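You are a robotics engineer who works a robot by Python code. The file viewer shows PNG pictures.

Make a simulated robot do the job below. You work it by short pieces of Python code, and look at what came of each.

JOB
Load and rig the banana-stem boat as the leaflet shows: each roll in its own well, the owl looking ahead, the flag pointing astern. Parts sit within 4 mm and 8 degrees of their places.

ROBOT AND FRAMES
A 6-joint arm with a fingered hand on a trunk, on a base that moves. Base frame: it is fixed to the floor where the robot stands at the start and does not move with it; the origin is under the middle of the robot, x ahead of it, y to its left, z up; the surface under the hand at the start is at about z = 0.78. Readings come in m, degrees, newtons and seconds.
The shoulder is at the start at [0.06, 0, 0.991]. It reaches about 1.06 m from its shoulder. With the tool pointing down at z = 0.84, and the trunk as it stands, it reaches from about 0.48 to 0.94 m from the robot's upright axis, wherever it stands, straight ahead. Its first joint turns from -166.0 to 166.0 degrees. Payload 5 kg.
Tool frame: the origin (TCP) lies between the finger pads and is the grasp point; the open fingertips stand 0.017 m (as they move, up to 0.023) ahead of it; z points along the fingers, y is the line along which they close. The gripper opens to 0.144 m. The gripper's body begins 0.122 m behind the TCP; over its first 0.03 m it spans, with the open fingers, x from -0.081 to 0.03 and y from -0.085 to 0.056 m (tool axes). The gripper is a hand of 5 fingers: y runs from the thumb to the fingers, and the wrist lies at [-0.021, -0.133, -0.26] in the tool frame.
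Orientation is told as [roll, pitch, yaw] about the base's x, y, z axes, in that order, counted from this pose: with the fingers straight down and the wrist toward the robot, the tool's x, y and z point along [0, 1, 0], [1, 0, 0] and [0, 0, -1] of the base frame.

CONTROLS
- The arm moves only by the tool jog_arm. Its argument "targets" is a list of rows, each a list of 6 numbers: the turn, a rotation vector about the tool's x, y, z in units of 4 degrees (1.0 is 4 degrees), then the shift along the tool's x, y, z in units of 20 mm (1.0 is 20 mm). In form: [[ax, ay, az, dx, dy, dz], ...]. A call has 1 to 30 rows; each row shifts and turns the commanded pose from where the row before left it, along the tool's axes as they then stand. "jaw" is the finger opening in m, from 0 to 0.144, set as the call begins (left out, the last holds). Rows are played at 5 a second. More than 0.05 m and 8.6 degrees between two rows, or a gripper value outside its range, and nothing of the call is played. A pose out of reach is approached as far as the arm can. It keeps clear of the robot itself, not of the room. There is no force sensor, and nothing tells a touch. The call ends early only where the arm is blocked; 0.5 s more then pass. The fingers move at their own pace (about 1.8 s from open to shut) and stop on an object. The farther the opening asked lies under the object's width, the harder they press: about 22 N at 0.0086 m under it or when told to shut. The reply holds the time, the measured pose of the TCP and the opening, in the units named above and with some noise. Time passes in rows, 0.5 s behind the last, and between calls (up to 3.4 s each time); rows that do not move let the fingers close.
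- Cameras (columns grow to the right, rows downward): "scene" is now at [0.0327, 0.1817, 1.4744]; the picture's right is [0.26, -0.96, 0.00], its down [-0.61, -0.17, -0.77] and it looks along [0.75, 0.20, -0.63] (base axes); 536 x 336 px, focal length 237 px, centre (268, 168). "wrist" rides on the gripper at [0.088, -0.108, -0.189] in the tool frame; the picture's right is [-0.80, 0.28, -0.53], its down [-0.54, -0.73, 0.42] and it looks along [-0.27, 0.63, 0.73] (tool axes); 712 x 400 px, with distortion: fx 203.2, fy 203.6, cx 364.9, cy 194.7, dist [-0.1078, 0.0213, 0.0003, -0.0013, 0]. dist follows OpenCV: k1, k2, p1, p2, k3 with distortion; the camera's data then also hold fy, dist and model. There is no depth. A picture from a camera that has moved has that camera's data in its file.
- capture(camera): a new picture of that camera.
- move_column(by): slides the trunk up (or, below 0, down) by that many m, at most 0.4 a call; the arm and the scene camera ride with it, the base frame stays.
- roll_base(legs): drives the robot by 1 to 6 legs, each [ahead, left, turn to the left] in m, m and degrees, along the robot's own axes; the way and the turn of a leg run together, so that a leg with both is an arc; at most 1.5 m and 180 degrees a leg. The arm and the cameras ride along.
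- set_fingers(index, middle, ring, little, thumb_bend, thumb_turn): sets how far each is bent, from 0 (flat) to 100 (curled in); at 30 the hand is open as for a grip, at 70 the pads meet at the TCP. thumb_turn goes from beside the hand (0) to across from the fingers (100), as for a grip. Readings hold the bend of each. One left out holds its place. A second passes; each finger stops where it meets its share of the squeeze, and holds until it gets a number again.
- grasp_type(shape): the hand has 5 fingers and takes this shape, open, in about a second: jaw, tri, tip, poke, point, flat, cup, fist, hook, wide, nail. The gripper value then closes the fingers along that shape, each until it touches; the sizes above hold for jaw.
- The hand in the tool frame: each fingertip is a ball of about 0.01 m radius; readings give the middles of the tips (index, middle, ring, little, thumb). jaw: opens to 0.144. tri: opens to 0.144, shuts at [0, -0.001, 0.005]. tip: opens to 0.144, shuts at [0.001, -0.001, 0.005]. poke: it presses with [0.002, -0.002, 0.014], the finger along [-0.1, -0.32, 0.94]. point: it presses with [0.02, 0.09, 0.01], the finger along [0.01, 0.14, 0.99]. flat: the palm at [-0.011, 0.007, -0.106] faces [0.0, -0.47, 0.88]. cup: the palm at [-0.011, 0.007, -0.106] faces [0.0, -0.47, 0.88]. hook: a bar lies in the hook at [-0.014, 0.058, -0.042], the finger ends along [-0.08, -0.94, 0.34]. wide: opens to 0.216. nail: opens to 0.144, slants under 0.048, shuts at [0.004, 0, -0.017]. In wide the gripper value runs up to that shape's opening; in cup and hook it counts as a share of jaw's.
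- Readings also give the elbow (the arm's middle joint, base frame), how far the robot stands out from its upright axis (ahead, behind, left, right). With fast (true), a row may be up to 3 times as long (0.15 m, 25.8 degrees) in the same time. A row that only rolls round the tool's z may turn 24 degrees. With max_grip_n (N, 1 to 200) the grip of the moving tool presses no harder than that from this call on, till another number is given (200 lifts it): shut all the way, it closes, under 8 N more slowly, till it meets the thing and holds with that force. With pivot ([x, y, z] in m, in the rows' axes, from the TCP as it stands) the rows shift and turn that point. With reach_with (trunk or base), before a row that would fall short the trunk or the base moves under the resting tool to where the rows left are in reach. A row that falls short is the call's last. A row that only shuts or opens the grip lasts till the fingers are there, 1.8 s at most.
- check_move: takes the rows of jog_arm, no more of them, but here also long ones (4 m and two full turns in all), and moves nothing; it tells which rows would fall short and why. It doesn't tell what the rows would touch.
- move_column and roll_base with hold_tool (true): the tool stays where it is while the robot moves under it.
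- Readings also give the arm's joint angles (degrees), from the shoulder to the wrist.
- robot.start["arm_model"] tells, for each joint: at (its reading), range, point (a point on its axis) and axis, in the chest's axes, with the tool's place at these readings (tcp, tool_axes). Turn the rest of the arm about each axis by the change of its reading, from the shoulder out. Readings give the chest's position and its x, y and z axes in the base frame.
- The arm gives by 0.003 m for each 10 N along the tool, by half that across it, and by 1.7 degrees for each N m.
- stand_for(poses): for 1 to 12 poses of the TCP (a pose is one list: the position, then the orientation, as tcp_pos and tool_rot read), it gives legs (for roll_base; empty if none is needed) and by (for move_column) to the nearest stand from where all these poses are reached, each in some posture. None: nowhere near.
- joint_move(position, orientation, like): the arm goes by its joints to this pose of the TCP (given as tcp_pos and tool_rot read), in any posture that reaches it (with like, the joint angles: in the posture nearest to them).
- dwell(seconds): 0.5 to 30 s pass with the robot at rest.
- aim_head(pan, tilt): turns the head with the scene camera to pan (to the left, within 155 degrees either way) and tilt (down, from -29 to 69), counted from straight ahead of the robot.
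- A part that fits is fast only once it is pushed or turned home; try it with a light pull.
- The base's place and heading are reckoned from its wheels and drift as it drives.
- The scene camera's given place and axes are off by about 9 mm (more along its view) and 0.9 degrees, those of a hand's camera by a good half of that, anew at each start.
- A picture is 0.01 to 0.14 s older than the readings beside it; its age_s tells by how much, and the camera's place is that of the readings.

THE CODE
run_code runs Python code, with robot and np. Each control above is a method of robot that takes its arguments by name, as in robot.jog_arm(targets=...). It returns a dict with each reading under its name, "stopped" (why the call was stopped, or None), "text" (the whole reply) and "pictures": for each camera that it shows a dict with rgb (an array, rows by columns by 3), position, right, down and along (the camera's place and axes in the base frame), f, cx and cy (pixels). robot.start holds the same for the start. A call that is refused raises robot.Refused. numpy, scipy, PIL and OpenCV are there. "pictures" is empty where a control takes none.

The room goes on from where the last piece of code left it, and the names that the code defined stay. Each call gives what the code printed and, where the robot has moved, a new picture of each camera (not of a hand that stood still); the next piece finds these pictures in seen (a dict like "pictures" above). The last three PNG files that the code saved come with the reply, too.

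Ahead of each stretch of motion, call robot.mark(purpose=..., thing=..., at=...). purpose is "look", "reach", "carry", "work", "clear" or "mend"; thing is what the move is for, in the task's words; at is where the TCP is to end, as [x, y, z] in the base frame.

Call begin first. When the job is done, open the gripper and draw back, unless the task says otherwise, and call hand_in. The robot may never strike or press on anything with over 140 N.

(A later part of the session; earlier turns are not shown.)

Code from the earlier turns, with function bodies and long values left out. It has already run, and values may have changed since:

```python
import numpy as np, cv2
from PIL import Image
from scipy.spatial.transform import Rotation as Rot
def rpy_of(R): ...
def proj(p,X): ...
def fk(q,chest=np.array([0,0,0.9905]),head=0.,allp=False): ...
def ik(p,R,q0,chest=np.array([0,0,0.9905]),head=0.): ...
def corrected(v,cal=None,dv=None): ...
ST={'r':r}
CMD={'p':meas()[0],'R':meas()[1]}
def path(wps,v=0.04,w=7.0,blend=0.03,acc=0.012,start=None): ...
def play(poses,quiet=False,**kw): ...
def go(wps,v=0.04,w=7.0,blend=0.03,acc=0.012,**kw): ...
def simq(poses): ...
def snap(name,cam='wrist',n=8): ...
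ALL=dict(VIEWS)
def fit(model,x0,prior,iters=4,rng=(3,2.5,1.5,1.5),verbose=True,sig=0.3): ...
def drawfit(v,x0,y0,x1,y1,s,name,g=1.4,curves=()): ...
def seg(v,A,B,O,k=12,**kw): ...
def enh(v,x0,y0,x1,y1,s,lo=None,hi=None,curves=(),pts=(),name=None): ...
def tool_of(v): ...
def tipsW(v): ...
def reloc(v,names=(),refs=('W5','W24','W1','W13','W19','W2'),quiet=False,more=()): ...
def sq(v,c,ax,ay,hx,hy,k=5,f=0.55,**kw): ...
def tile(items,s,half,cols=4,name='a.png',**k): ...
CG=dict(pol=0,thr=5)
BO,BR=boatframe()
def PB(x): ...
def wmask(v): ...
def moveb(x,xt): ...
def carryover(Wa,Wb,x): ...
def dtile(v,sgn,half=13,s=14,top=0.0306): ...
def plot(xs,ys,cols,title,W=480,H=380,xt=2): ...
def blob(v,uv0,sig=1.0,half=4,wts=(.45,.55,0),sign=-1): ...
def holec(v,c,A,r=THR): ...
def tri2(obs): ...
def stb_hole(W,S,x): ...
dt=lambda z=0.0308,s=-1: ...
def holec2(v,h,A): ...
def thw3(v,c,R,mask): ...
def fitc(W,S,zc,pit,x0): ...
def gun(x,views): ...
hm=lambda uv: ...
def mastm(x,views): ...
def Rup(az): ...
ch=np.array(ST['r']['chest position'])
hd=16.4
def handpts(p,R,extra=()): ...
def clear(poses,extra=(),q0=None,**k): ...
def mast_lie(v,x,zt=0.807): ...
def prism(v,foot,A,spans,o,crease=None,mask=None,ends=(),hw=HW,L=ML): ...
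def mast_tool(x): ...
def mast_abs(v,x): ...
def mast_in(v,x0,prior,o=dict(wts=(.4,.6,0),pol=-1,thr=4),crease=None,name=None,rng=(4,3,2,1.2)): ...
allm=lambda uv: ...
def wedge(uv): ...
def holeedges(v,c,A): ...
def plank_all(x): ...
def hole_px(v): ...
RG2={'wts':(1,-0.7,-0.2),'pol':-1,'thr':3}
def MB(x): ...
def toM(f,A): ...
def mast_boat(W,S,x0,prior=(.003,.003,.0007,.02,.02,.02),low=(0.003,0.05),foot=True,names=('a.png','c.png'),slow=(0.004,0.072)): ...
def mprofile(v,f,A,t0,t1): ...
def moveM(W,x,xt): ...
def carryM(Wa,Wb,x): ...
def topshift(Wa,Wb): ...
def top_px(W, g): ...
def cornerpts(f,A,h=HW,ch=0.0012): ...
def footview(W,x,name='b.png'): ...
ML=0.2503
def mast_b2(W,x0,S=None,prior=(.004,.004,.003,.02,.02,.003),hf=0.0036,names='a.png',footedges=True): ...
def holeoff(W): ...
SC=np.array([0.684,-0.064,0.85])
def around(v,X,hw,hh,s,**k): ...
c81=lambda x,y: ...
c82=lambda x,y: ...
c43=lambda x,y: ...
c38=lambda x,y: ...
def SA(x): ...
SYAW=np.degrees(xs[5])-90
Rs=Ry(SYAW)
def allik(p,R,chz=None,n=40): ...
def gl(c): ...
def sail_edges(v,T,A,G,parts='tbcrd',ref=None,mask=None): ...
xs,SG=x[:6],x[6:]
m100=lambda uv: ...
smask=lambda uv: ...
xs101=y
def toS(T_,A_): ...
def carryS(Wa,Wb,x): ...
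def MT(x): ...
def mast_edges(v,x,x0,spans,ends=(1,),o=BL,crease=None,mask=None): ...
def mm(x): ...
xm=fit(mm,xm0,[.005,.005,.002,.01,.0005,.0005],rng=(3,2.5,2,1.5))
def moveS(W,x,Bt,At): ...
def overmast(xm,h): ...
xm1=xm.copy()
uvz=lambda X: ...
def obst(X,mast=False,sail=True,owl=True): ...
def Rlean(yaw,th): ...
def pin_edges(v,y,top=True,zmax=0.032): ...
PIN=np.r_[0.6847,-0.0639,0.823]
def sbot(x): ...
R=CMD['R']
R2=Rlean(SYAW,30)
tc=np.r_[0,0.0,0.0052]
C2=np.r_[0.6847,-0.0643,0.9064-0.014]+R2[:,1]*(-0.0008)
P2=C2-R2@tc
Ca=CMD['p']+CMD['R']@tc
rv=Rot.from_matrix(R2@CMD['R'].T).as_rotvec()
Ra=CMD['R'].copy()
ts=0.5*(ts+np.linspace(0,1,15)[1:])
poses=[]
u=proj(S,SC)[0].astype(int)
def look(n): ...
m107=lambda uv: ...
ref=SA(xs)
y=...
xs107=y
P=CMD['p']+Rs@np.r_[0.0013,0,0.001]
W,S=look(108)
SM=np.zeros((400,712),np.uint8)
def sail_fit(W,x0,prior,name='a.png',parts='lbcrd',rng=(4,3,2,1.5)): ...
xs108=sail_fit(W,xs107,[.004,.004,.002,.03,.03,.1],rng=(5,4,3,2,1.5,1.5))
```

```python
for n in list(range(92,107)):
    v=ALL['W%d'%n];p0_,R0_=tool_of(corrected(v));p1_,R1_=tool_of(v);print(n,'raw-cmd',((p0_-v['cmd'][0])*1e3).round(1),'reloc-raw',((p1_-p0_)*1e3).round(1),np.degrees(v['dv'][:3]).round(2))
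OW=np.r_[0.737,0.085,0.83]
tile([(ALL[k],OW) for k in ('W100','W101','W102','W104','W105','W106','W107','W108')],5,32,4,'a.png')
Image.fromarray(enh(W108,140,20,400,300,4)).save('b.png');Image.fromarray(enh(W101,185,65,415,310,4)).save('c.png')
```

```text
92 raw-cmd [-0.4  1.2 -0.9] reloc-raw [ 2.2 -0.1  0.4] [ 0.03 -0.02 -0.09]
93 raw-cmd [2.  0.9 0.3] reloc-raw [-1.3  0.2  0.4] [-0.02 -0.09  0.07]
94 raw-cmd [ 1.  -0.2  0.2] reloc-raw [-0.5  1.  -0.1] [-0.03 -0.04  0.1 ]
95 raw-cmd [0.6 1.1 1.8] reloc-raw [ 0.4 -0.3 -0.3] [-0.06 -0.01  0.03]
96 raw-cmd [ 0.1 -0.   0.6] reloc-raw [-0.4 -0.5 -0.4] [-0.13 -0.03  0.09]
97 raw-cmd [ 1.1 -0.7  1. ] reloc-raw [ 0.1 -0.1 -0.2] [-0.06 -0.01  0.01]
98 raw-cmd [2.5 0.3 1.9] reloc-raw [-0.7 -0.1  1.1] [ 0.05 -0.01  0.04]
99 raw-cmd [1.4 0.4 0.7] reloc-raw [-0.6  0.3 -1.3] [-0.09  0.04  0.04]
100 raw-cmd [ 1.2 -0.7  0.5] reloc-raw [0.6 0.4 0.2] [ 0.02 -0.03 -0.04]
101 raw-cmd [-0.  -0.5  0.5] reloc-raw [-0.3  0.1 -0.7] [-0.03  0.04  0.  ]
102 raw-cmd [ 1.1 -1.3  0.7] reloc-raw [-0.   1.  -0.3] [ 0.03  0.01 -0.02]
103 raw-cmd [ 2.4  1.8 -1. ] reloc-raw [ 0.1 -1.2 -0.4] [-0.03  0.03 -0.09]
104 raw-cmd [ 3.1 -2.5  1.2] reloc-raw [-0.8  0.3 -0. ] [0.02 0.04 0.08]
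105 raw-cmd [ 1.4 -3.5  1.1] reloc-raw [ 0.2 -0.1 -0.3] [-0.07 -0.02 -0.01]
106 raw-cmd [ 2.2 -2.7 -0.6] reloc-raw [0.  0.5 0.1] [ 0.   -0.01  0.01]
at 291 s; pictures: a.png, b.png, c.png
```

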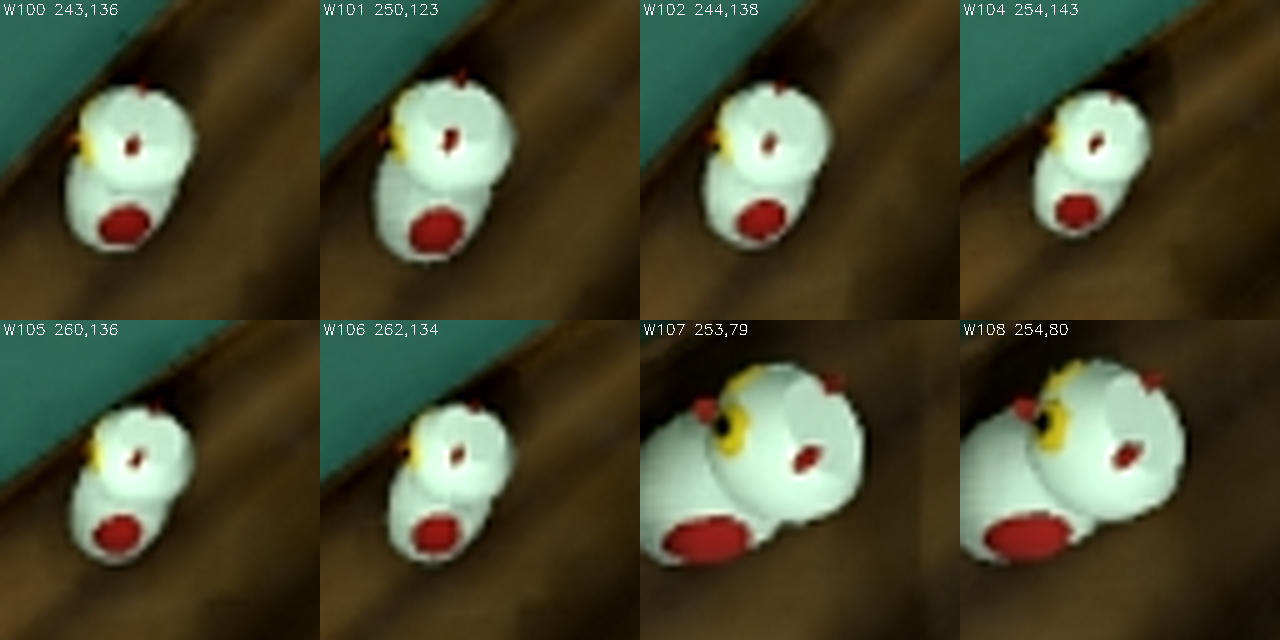

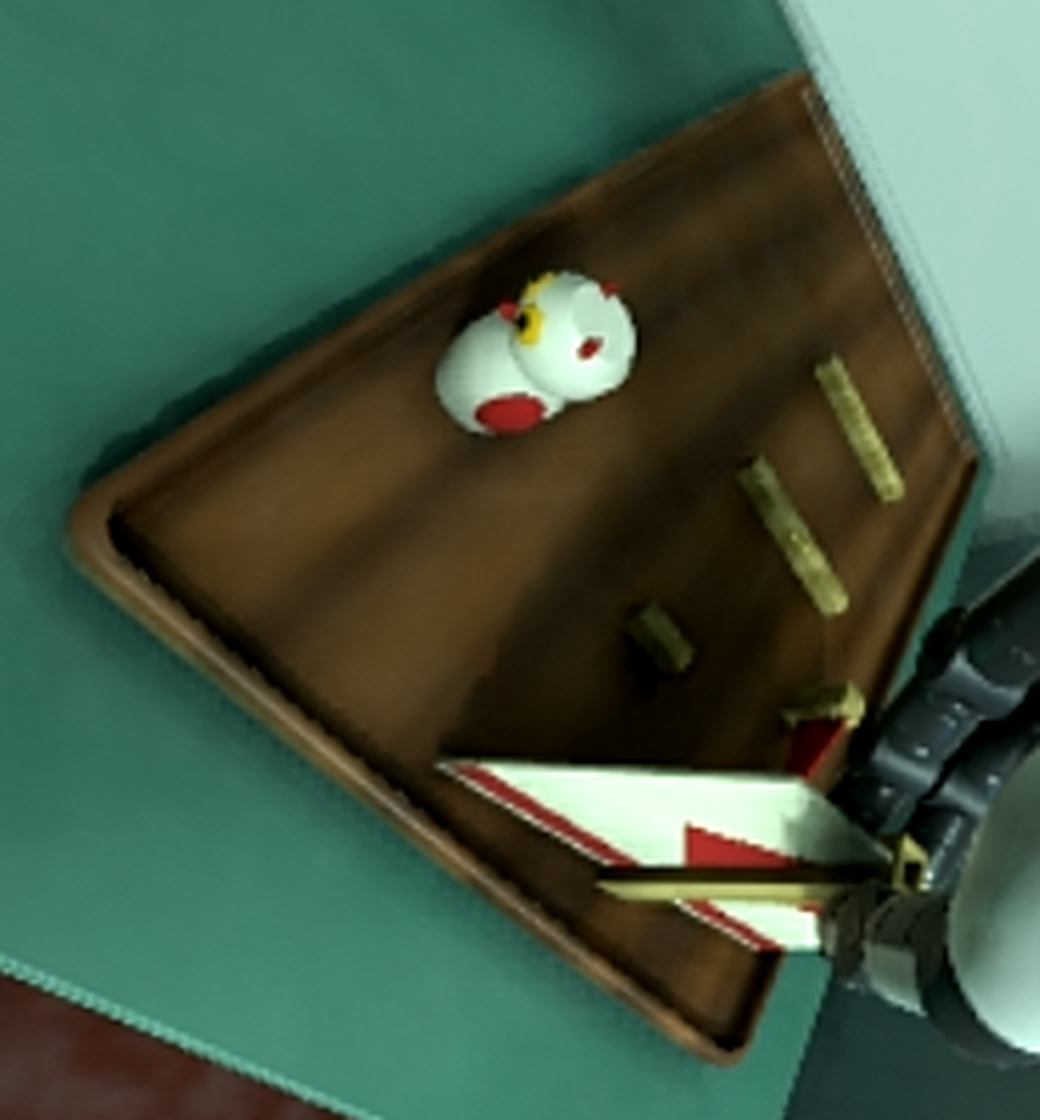

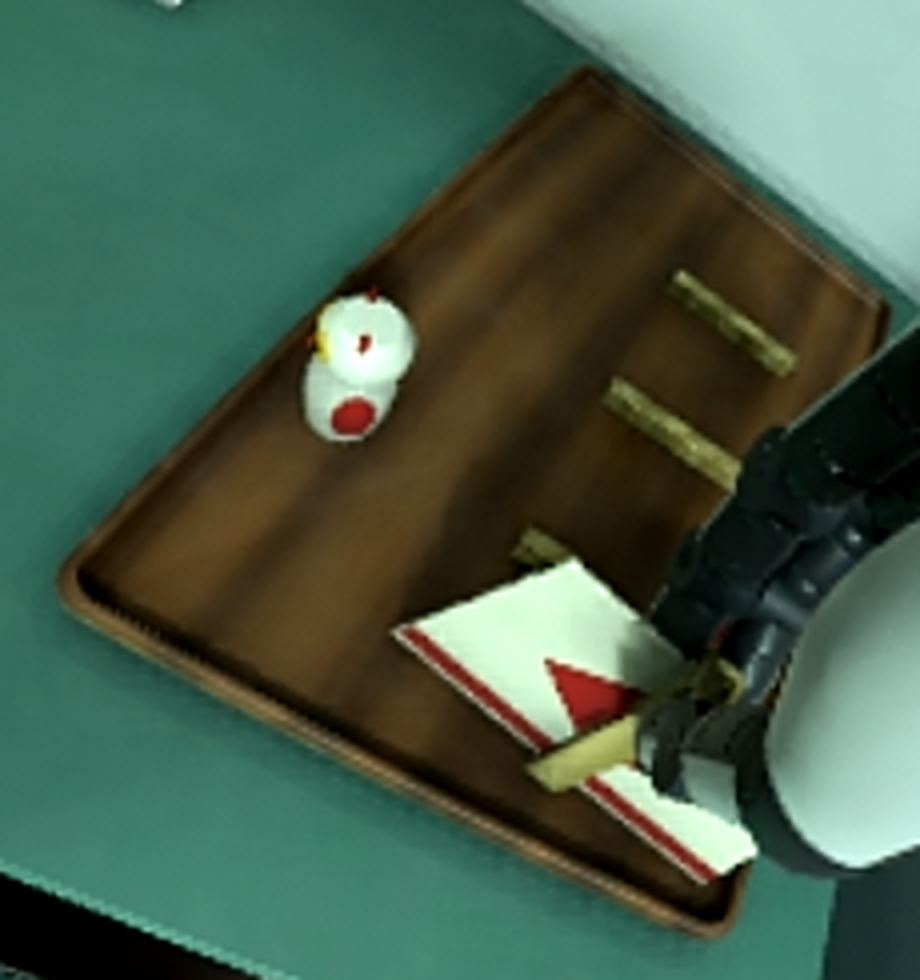

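```python
SG_true=SG.copy()
for v,x in ((W100,None),(W101,xs101),(W107,xs107),(W108,xs108)):
    SG=SG_true
    ref=SA(xs if x is None else x);mk={'W100':m100,'W101':smask,'W107':m107,'W108':smask}[v['name']]
    y=fit(lambda y:sail_edges(v,*SA(y),SG,'lbcrd',ref=ref,mask=mk),toS(*ref),[.01,.01,.01,.01,.01,.05],rng=(3,2,1.5,1.5),verbose=False)
    B=sbot(y);c=v['position'];Bt=np.r_[PIN[:2],0.786];d=B-c
    k=(Bt-c)@d/(d@d);print(v['name'],'k by z %.4f by xy %.4f'%((Bt[2]-c[2])/d[2],(Bt-c)[:2]@d[:2]/(d[:2]@d[:2])),'all %.4f'%k,'miss',((c+k*d-Bt)*1e3).round(2),np.degrees(y[3:]).round(2))
# sleeve only
for v,x in ((W107,xs107),):
    ref=SA(x)
    y=fit(lambda y:sail_edges(v,*SA(y),SG,'tb',ref=ref,mask=m107),x,[.01,.01,.01,.002,.002,.01],rng=(2,1.5,1.5),verbose=False)
    B=sbot(y);c=v['position'];d=B-c;k=(Bt-c)@d/(d@d);print('sleeve only k',k,((c+k*d-Bt)*1e3).round(2))
```

```text
W100 k by z 0.9909 by xy 0.9907 all 0.9908 miss [-0.01 -0.07  0.01] [  0.08  -0.04 103.6 ]
W101 k by z 0.9966 by xy 1.0004 all 0.9973 miss [-0.21  0.57 -0.19] [ 0.37 -0.15 93.08]
W107 k by z 0.9840 by xy 0.9836 all 0.9839 miss [-0.47 -0.55  0.04] [  0.27   0.22 101.71]
W108 k by z 0.9748 by xy 0.9714 all 0.9733 miss [-0.08 -0.65  0.34] [ -0.87   0.42 113.71]
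sleeve only k 0.9961838971477323 [-0.74 -0.01 -0.44]
at 291 s; pictures: none, as the robot has not moved
```

```python
KS=0.974;SG=SG_true*KS
c=W108['position'];y=xs108.copy()
y=fit(lambda y:sail_edges(W108,*SA(y),SG_true,'lbcrd',ref=SA(xs108),mask=smask),xs108,[.01,.01,.01,.01,.01,.05],rng=(2,1.5,1.5),verbose=False)
y[:3]=c+KS*(y[:3]-c)
xs108=sail_fit(W108,y,[.003,.003,.0002,.01,.01,.05],name=None,rng=(2,1.5,1.5));print(((sbot(xs108)-np.r_[PIN[:2],0.786])*1e3).round(2))
def moveS(W,x,Bt,At):
    T_,A_=SA(x);B=T_-SG[2]*A_[:,0];D=At@A_.T
    return CMD['p']+(Bt-B)+(D-np.eye(3))@(tool_of(W)[0]-B),D@CMD['R']
Ph,Rh=moveS(W108,xs108,*overmast(xm1,0.028));Ph-=tool_of(W108)[0]*0;print(Ph,rpy_of(Rh))
Rc=CMD['R'].copy();mixR=lambda t:Rot.from_rotvec(t*Rot.from_matrix(Rh@Rc.T).as_rotvec()).as_matrix()@Rc
car=path([(CMD['p']+[0,0,.095],Rc,0.018),(np.r_[0.655,0.2,1.15],mixR(.55)),(Ph+[0.001,-0.025,0.004],Rh),(Ph,Rh,0.012)],blend=.04,v=0.035,acc=0.008)
p_,R_=tool_of(W108);bt=R_.T@(sbot(xs108)-p_);At=R_.T@SA(xs108)[1]
ex=[bt,bt+At@[0.007,0.078,0],bt+At@[0.007,-0.078,0]]
clear(car,ex,sail=False,mast=True)
q=np.array(ST['r']['joint angles'],float)
for p,R in car: q,e=ik(p,R,q,ch,hd)
print([uvz(j).tolist() for j in fk(q,ch,hd,True)[2][3:]])
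```

```text
W108 top [ 0.6856 -0.0629  0.9034] tilt,yaw [ -0.86   0.42 113.71] | hand: top [ 0.2  1.2 -7.1] bottom [ -1.1  -0.7 110.2] yaw -9.9 sd [0.25 0.25 0.19 3.72 2.68 1.68]
[ 0.01 -0.73  0.2 ]
[0.6167 0.4715 1.1731] [-29.1735  -1.8791  87.2835]
0 [ 0.64 -0.25] 0.902 [ 14. -17. 142. -62.  22.  21.]  | hand owl 0.093 | wrist owl 0.222 | part table 0.001
1 [ 0.64 -0.25] 0.915 [ 14. -18. 141. -57.  24.  15.]  | hand owl 0.104 | wrist owl 0.233 | part table 0.015
2 [ 0.64 -0.25] 0.932 [ 14. -20. 139. -52.  26.   8.]  | hand owl 0.119 | wrist owl 0.248 | part table 0.032
3 [ 0.64 -0.25] 0.95 [ 14. -21. 138. -48.  29.   3.]  | hand owl 0.131 | wrist owl 0.263 | part table 0.050
4 [ 0.64 -0.25] 0.966 [ 14. -22. 136. -45.  31.  -2.]  | hand owl 0.141 | wrist shelf 0.257 | part table 0.066
5 [ 0.64 -0.25] 0.981 [ 13. -23. 135. -43.  33.  -6.]  | hand owl 0.148 | wrist shelf 0.248 | part table 0.081
6 [ 0.64 -0.24] 0.995 [ 12. -24. 134. -41.  35. -10.]  | hand owl 0.155 | wrist shelf 0.239 | part owl 0.091
7 [ 0.64 -0.22] 1.011 [ 10. -26. 132. -38.  38. -14.]  | hand owl 0.161 | wrist shelf 0.231 | part owl 0.098
8 [ 0.65 -0.19] 1.028 [  7. -27. 131. -36.  40. -19.]  | hand owl 0.170 | wrist shelf 0.221 | part owl 0.097
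9 [ 0.65 -0.17] 1.046 [  4. -28. 129. -33.  42. -23.]  | hand owl 0.184 | wrist shelf 0.208 | part owl 0.098
10 [ 0.66 -0.14] 1.063 [  1. -29. 127. -31.  45. -27.]  | hand owl 0.199 | wrist shelf 0.196 | part owl 0.109
11 [ 0.66 -0.11] 1.081 [ -3. -29. 125. -30.  47. -31.]  | hand shelf 0.186 | wrist shelf 0.184 | part owl 0.123
12 [ 0.67 -0.08] 1.099 [ -6. -29. 122. -28.  49. -34.]  | hand shelf 0.168 | wrist shelf 0.172 | part owl 0.138
13 [ 0.67 -0.05] 1.116 [ -9. -28. 119. -26.  51. -38.]  | hand shelf 0.150 | wrist shelf 0.160 | part owl 0.156
14 [ 0.68 -0.02] 1.134 [-12. -27. 116. -25.  53. -41.]  | hand shelf 0.133 | wrist shelf 0.148 | part owl 0.176
15 [0.69 0.01] 1.147 [-14. -25. 113. -23.  54. -44.]  | hand shelf 0.119 | wrist shelf 0.139 | part owl 0.197
16 [0.69 0.04] 1.154 [-17. -23. 111. -22.  54. -46.]  | hand shelf 0.112 | wrist shelf 0.132 | part boat 0.206
17 [0.69 0.07] 1.158 [-21. -21. 109. -20.  54. -48.]  | hand shelf 0.108 | wrist shelf 0.125 | part mast 0.192
18 [0.7  0.11] 1.161 [-23. -19. 106. -18.  54. -51.]  | hand shelf 0.104 | wrist shelf 0.119 | part mast 0.168
19 [0.7  0.14] 1.165 [-26. -17. 104. -16.  53. -53.]  | hand shelf 0.100 | wrist shelf 0.111 | part mast 0.143
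20 [0.71 0.17] 1.169 [-28. -14. 101. -14.  53. -56.]  | hand shelf 0.096 | wrist shelf 0.103 | part mast 0.109
21 [0.71 0.2 ] 1.172 [-30. -11.  98. -11.  53. -60.]  | hand shelf 0.093 | wrist shelf 0.094 | part mast 0.079
22 [0.72 0.23] 1.175 [-31.  -8.  95.  -9.  54. -63.]  | hand shelf 0.090 | wrist shelf 0.087 | part mast 0.056
23 [0.72 0.25] 1.176 [-32.  -7.  93.  -8.  54. -64.]  | hand shelf 0.088 | wrist shelf 0.082 | part mast 0.042
24 [0.72 0.26] 1.176 [-33.  -5.  92.  -8.  54. -64.]  | hand shelf 0.089 | wrist shelf 0.080 | part mast 0.033
25 [0.72 0.27] 1.174 [-34.  -4.  91.  -9.  54. -62.]  | hand shelf 0.091 | wrist shelf 0.078 | part mast 0.026
26 [0.73 0.27] 1.173 [-35.  -3.  90. -10.  53. -62.]  | hand shelf 0.092 | wrist shelf 0.077 | part mast 0.023
[[0.24, -0.052, 1.346], [0.347, 0.02, 1.392], [0.577, 0.177, 1.406], [0.618, 0.209, 1.359]]
at 291 s; pictures: none, as the robot has not moved
```

```python
robot.mark(purpose='carry',thing='sail',at=[float(Ph[0]),float(Ph[1]),0.985])
play(car)
W,S=look(109)
print((np.array(ST['r']['fingertips'])[[0,1,4]]*1e3).round(1))
xs109=sail_fit(W109,carryS(W108,W109,xs108),[.004,.004,.0002,.03,.03,.1])
Image.fromarray(enh(W,200,190,380,290,8)).save('b.png')
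u=proj(S,MT(xm)[0]+[0,0,.27])[0].astype(int);Image.fromarray(enh(S,u[0]-45,u[1]-55,u[0]+45,u[1]+45,10)).save('c.png')
```

```text
t 297.8 tcp [0.6188, 0.4708, 1.1705] rot [-29.1, -1.4, 87.1] w 0.0078 stop None | cmd [0.6167 0.4715 1.1731] [-29.2  -1.9  87.3] 
 q [-34.7, -3.1, 0.0, 90.2, -10.1, 53.6, -61.5] tips [[0.0122, 0.0123, 0.006], [-0.0124, 0.0106, 0.0063], [-0.0356, -0.0064, -0.093], [-0.0529, -0.0077, -0.0999], [0.0001, -0.0169, 0.0047]] bend [68.0, 69.0, 100.0, 100.0, 66.0, 100.0] chest [0.1768, -0.0122, 0.991]
true-cmd [ 4.7 -0.5 -2.4] [-0.44  0.07 -0.22]
[[ 12.2  12.3   6. ]
 [-12.4  10.6   6.3]
 [  0.1 -16.9   4.7]]
W109 top [0.6166 0.4704 1.1808] tilt,yaw [  -2.61   -2.71 -173.54] | hand: top [  4.9  -0.7 -10. ] bottom [ -2.7  -8.6 106.7] yaw -9.5 sd [0.53 0.4  0.67 2.1  4.05 1.85]
at 298 s; pictures: scene, wrist, a.png, b.png, c.png
```

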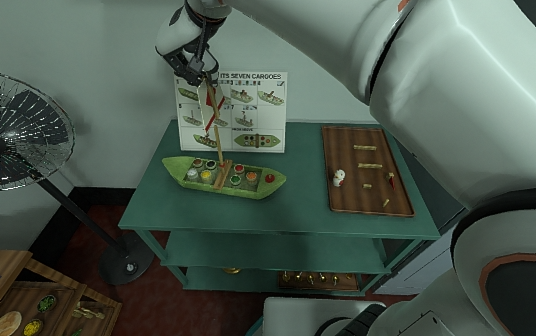

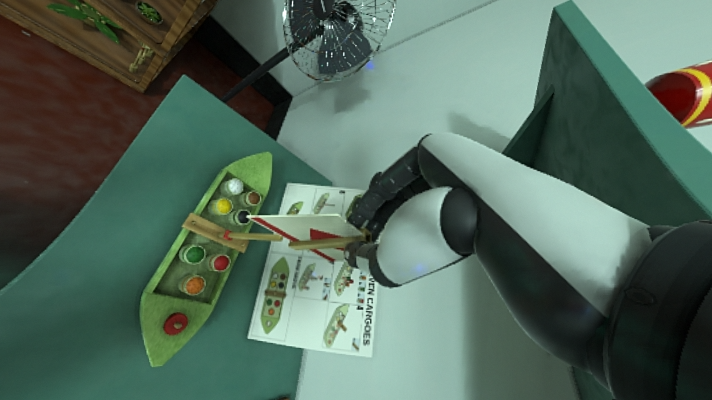

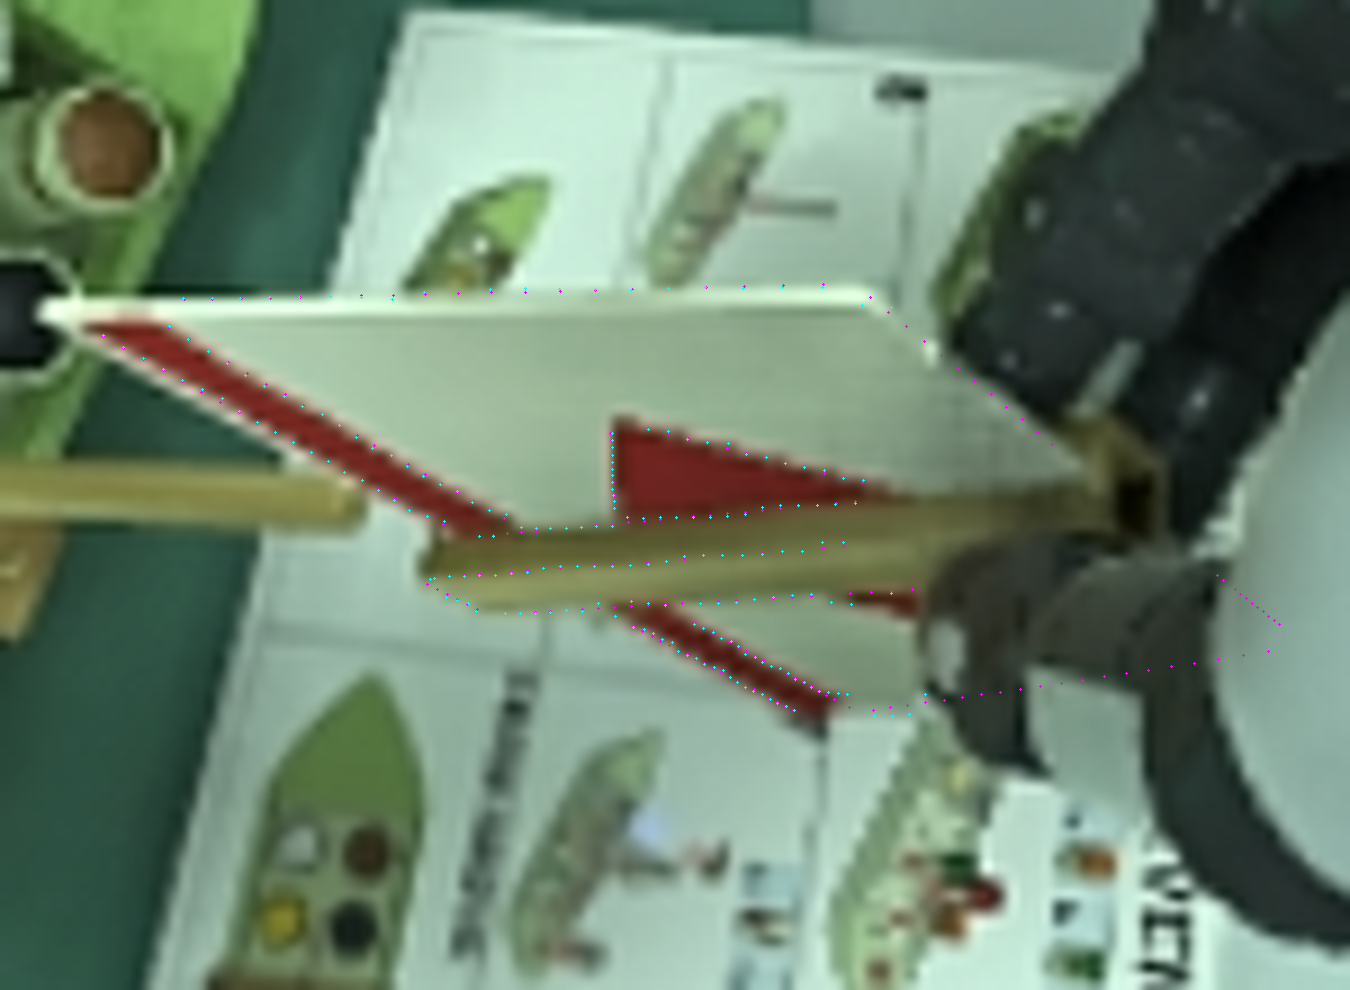

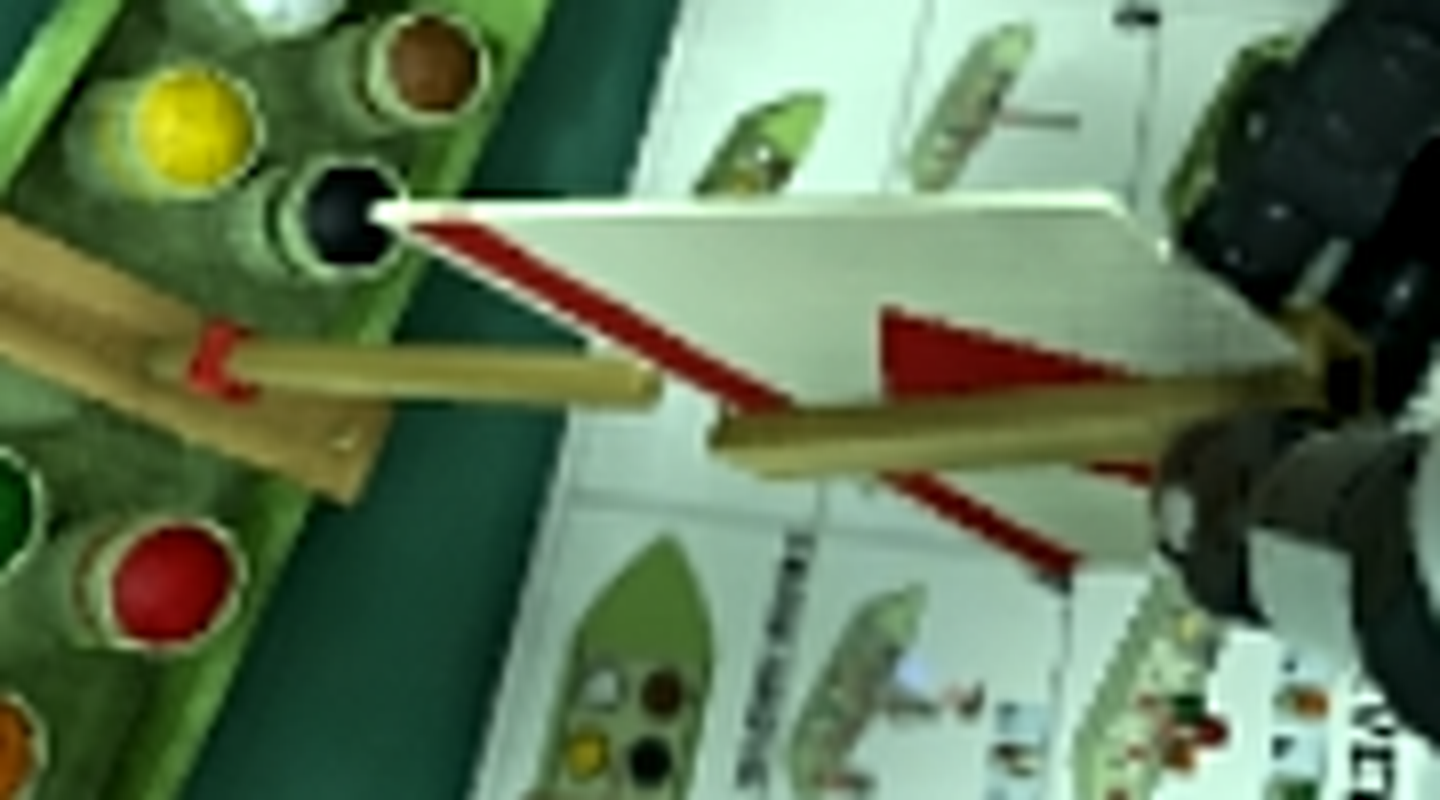

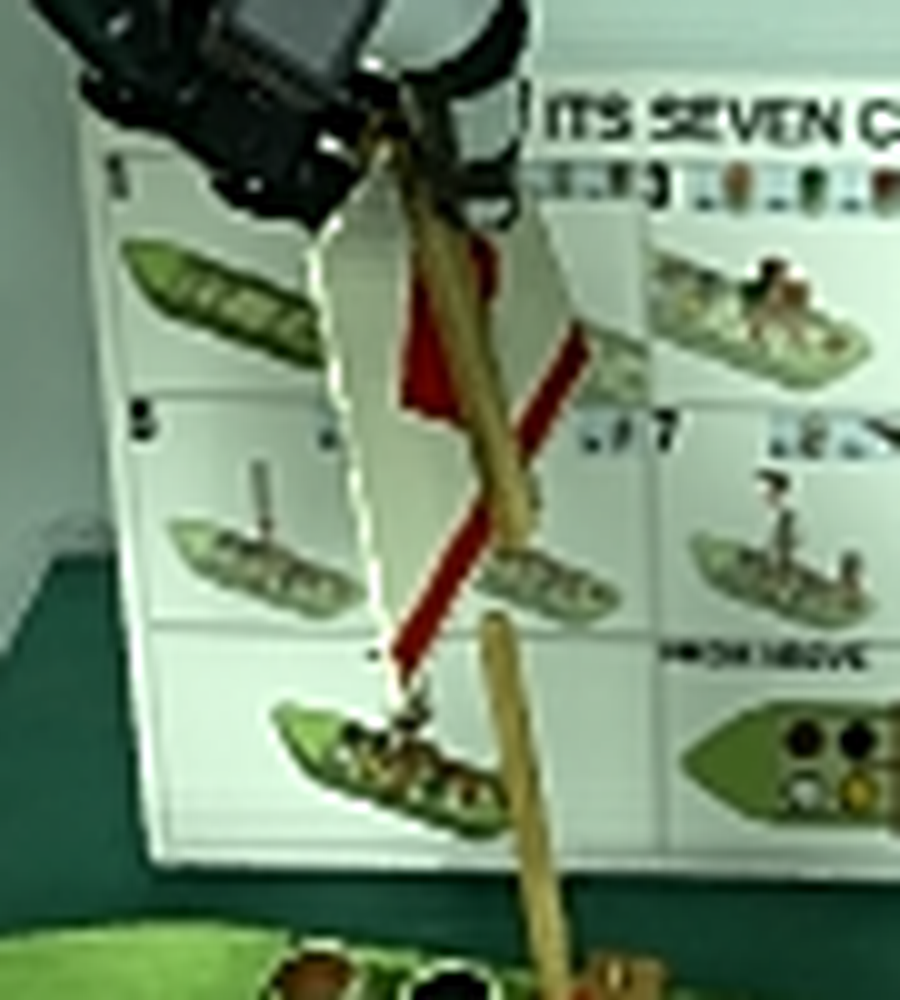

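```python
SG=SG_true.copy()
YW={'wts':(0,-.2,1),'pol':1,'thr':5}
def Rv_of(W): p,R=tool_of(W);return p,R@Rot.from_euler('y',30,degrees=True).as_matrix()
def sleeve_end(v,T,A,ref):
    a,b,n=A.T;hs,SL=SG[0],SG[2];w=(v['position']-ref[0])@ref[1];sb,sn=np.sign(w[1]),np.sign(w[2]);P=lambda d,y,z:T-d*a+y*b+z*n
    return [seg(v,P(SL,sb*hs,-.7*hs),P(SL,sb*hs,.7*hs),-a,6,o=CG)]
def SB(x): # the sleeve's lower end, tilt, yaw
    T_,A_=SA(x);return T_+SG[2]*A_[:,0],A_
def sail_fit2(W,x0,hz=0.1102,sz=0.0005,name='a.png',rng=(3,2,1.5,1.5),S=None,end=True):
    """x: lower end (world), tilts, yaw, cloth scale; the end's height under the TCP is held"""
    p,Rv=Rv_of(W);ref=SB(x0)
    def dec(y):
        B=p+Rv@y[:3];return np.r_[B,y[3:6]]
    def m(y):
        T_,A_=SB(dec(y));G=SG.copy();G[[4,6,11]]*=y[6];G[[8,9]]+=y[7];G[10]+=y[8]
        out=sail_edges(W,T_,A_,G,'lbcrd' if end else 'lcrd',ref=ref,mask=smask)+(sleeve_end(W,T_,A_,ref) if end else [])
        out+=sq(W,T_,A_[:,1],A_[:,2],SG[1],SG[1],5,0.6,o=CG)
        return out
    y0=np.r_[Rv.T@(x0[:3]-p),x0[3:6],1,0,0];y0[2]=hz
    y=fit(m,y0,[.005,.005,sz,.03,.03,.1,.02,.002,.002],iters=len(rng),rng=rng,verbose=False);x=dec(y);T_,A_=SB(x)
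    print(W['name'],'hand: top',(Rv.T@(T_-p)*1e3).round(1),'bottom',(y[:3]*1e3).round(1),'yaw',np.degrees(np.arctan2(*(Rv.T@A_[:,1])[[1,0]])).round(1),'cloth',y[6].round(3),(y[7:]*1e3).round(1),'sd',(fit.sd[:6]*1e3).round(2))
    if name: drawfit(W,242,182,392,292,9,name,g=1.1)
    return x
tb_=lambda x:np.r_[SA(x)[0]-0.1204*KS*SA(x)[1][:,0],x[3:]]
b108=sail_fit2(W108,tb_(xs108),sz=1e-5,name=None);print(((b108[:3]-np.r_[PIN[:2],0.786])*1e3).round(2),np.degrees(b108[3:]).round(2))
b109f=sail_fit2(W109,tb_(xs109),sz=0.01,name=None)
b109=sail_fit2(W109,tb_(xs109),sz=1e-5);print(b109[:3],np.degrees(b109[3:]).round(2))
def mm(x,Ws=None):
    out=mast_edges(W99,x,xm,((0.19,0.245,20),))
    out+=mast_edges(W109,x,xm,((0.228,0.246,8),))+mast_edges(W109,x,xm,((0.15,0.205,16),),(),RG2)
    return out
xm2=fit(mm,xm,[.005,.005,.002,.01,.0005,.0005],rng=(3,2.5,2,1.5));print((xm2*1e3).round(2))
drawfit(W109,220,225,300,255,17,'b.png',g=1.1)
```

```text
W108 hand: top [  1.9  -0.3 -10.2] bottom [ -1.2  -0.3 110.2] yaw -9.7 cloth 0.962 [0.7 0.3] sd [0.29 0.19 0.01 2.87 2.46 1.75]
[ 0.36 -0.74  0.16] [ -1.47  -0.64 113.42]
W109 hand: top [ 1.9  1.3 -9.2] bottom [ -5.3  -7.1 110.7] yaw -9.7 cloth 0.991 [0.  0.5] sd [0.73 0.4  0.94 4.26 6.37 2.59]
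W109 hand: top [ 2.6  0.9 -9.7] bottom [ -5.   -7.3 110.2] yaw -9.6 cloth 0.986 [0.  0.4] sd [0.28 0.18 0.01 1.9  3.1  1.65]
[0.6244 0.4664 1.0603] [  -2.58   -2.61 -173.45]
fit [ 0.0072 -0.0002  0.0001 -0.0153 -0.0021  0.0002] sd*1e3 [ 0.21  0.14  0.15 15.5   0.64  0.46] n 99 mad px 0.13
[  7.22  -0.23   0.09 -15.3   -2.11   0.16]
at 298 s; pictures: a.png, b.png
```

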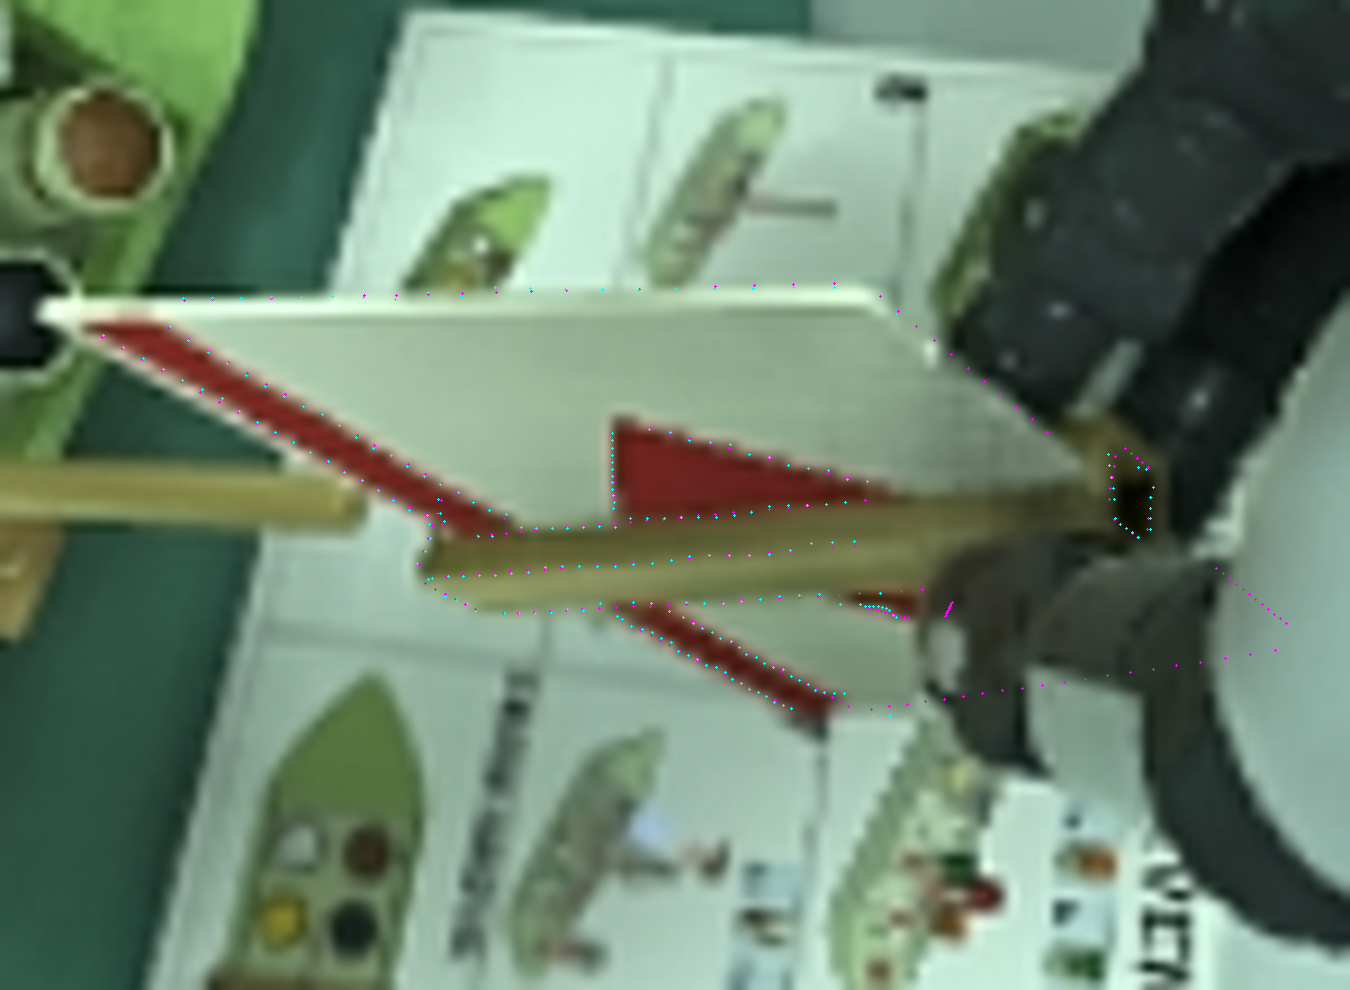

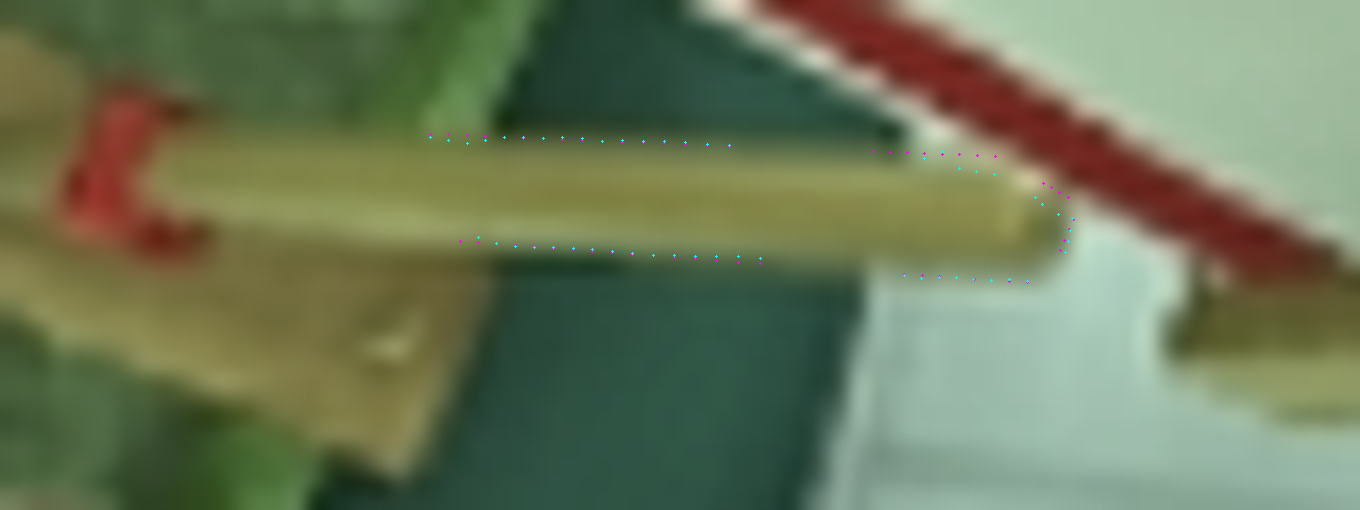

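```python
xm=np.r_[0.0072,-0.0003,0,-0.01,-0.0003,0]
MTOP=MT(xm)[0]+ML*MT(xm)[1][:,0];print(MTOP)
xl=xm.copy();xl[0]=0.005;AS=overmast(xl,0)[1]
def moveB(W,b,Bt,At):
    D=At@SA(b)[1].T;B=b[:3]
    return CMD['p']+(Bt-B)+(D-np.eye(3))@(tool_of(W)[0]-B),D@CMD['R']
def carryB(Wa,Wb,b): return carryS(Wa,Wb,b)
def rel(b):
    a=BR.T@SA(b)[1][:,0];print('end-top (bow,port,up)',(BR.T@(b[:3]-MTOP)*1e3).round(2),'lean',np.degrees(a[:2]).round(2),'yaw',(np.degrees(b[5])%360-187.4).round(1))
rel(b109)
P,R=moveB(W109,b109,MTOP+[0,0,0.005],AS);print(P,rpy_of(R))
clear([(P,R)],sail=False)
robot.mark(purpose='carry',thing='sail',at=[float(P[0]),float(P[1]),0.985])
go([(P+[0,0,0.008],R),(P,R,0.004)],v=0.008,w=1.2,acc=0.003,blend=0.006)
W,S=look(110)
print((np.array(ST['r']['fingertips'])[[0,1,4]]*1e3).round(1))
b110=sail_fit2(W110,carryB(W109,W110,b109),hz=0.1104,sz=1e-5);rel(b110)
x_=fit(lambda x:mast_edges(W110,x,xm,((0.15,0.225,24),),(),RG2),xm,[.003,.003,.0001,.001,.0002,.0002],rng=(2,1.5,1.5),verbose=False);print((x_*1e3).round(2))
drawfit(W110,235,225,315,255,17,'b.png',g=1.1)
u=proj(S,MTOP)[0].astype(int);Image.fromarray(enh(S,u[0]-18,u[1]-22,u[0]+18,u[1]+16,24)).save('c.png')
```

```text
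[0.6184 0.4714 1.0355]
end-top (bow,port,up) [ 5.74  5.25 24.83] lean [-2.9  -2.25] yaw -0.9
[0.6159 0.4692 1.1534] [-26.2965  -5.5385  87.4106]
0 [0.72 0.27] 1.153 [-32.  -5.  95.   0.  49. -65.]  | hand shelf 0.109 | wrist shelf 0.085 | part - 0.000
t 299.8 tcp [0.6172, 0.4666, 1.1516] rot [-26.5, -5.2, 87.4] w 0.0077 stop None | cmd [0.6159 0.4692 1.1534] [-26.3  -5.5  87.4] 
 q [-32.0, -5.0, 0.0, 95.6, -0.5, 48.4, -65.3] tips [[0.0122, 0.0123, 0.006], [-0.0124, 0.0106, 0.0063], [-0.0356, -0.0064, -0.093], [-0.0529, -0.0077, -0.0999], [0.0001, -0.0169, 0.0047]] bend [68.0, 69.0, 100.0, 100.0, 66.0, 100.0] chest [0.1768, -0.0122, 0.991]
true-cmd [ 4.1 -1.5 -2.2] [-0.46 -0.35 -0.01]
[[ 12.2  12.3   6. ]
 [-12.4  10.6   6.3]
 [  0.1 -16.9   4.7]]
W110 hand: top [ 2.7  1.1 -9.4] bottom [ -5.3  -7.3 110.4] yaw -9.6 cloth 0.987 [-0.1  0.3] sd [0.36 0.21 0.01 1.96 3.68 1.92]
end-top (bow,port,up) [1.07 0.43 4.98] lean [ 1.03 -0.65] yaw -0.4
[ 5.26  3.23  0.   -9.98 -0.29  0.01]
at 300 s; pictures: scene, wrist, a.png, b.png, c.png
```

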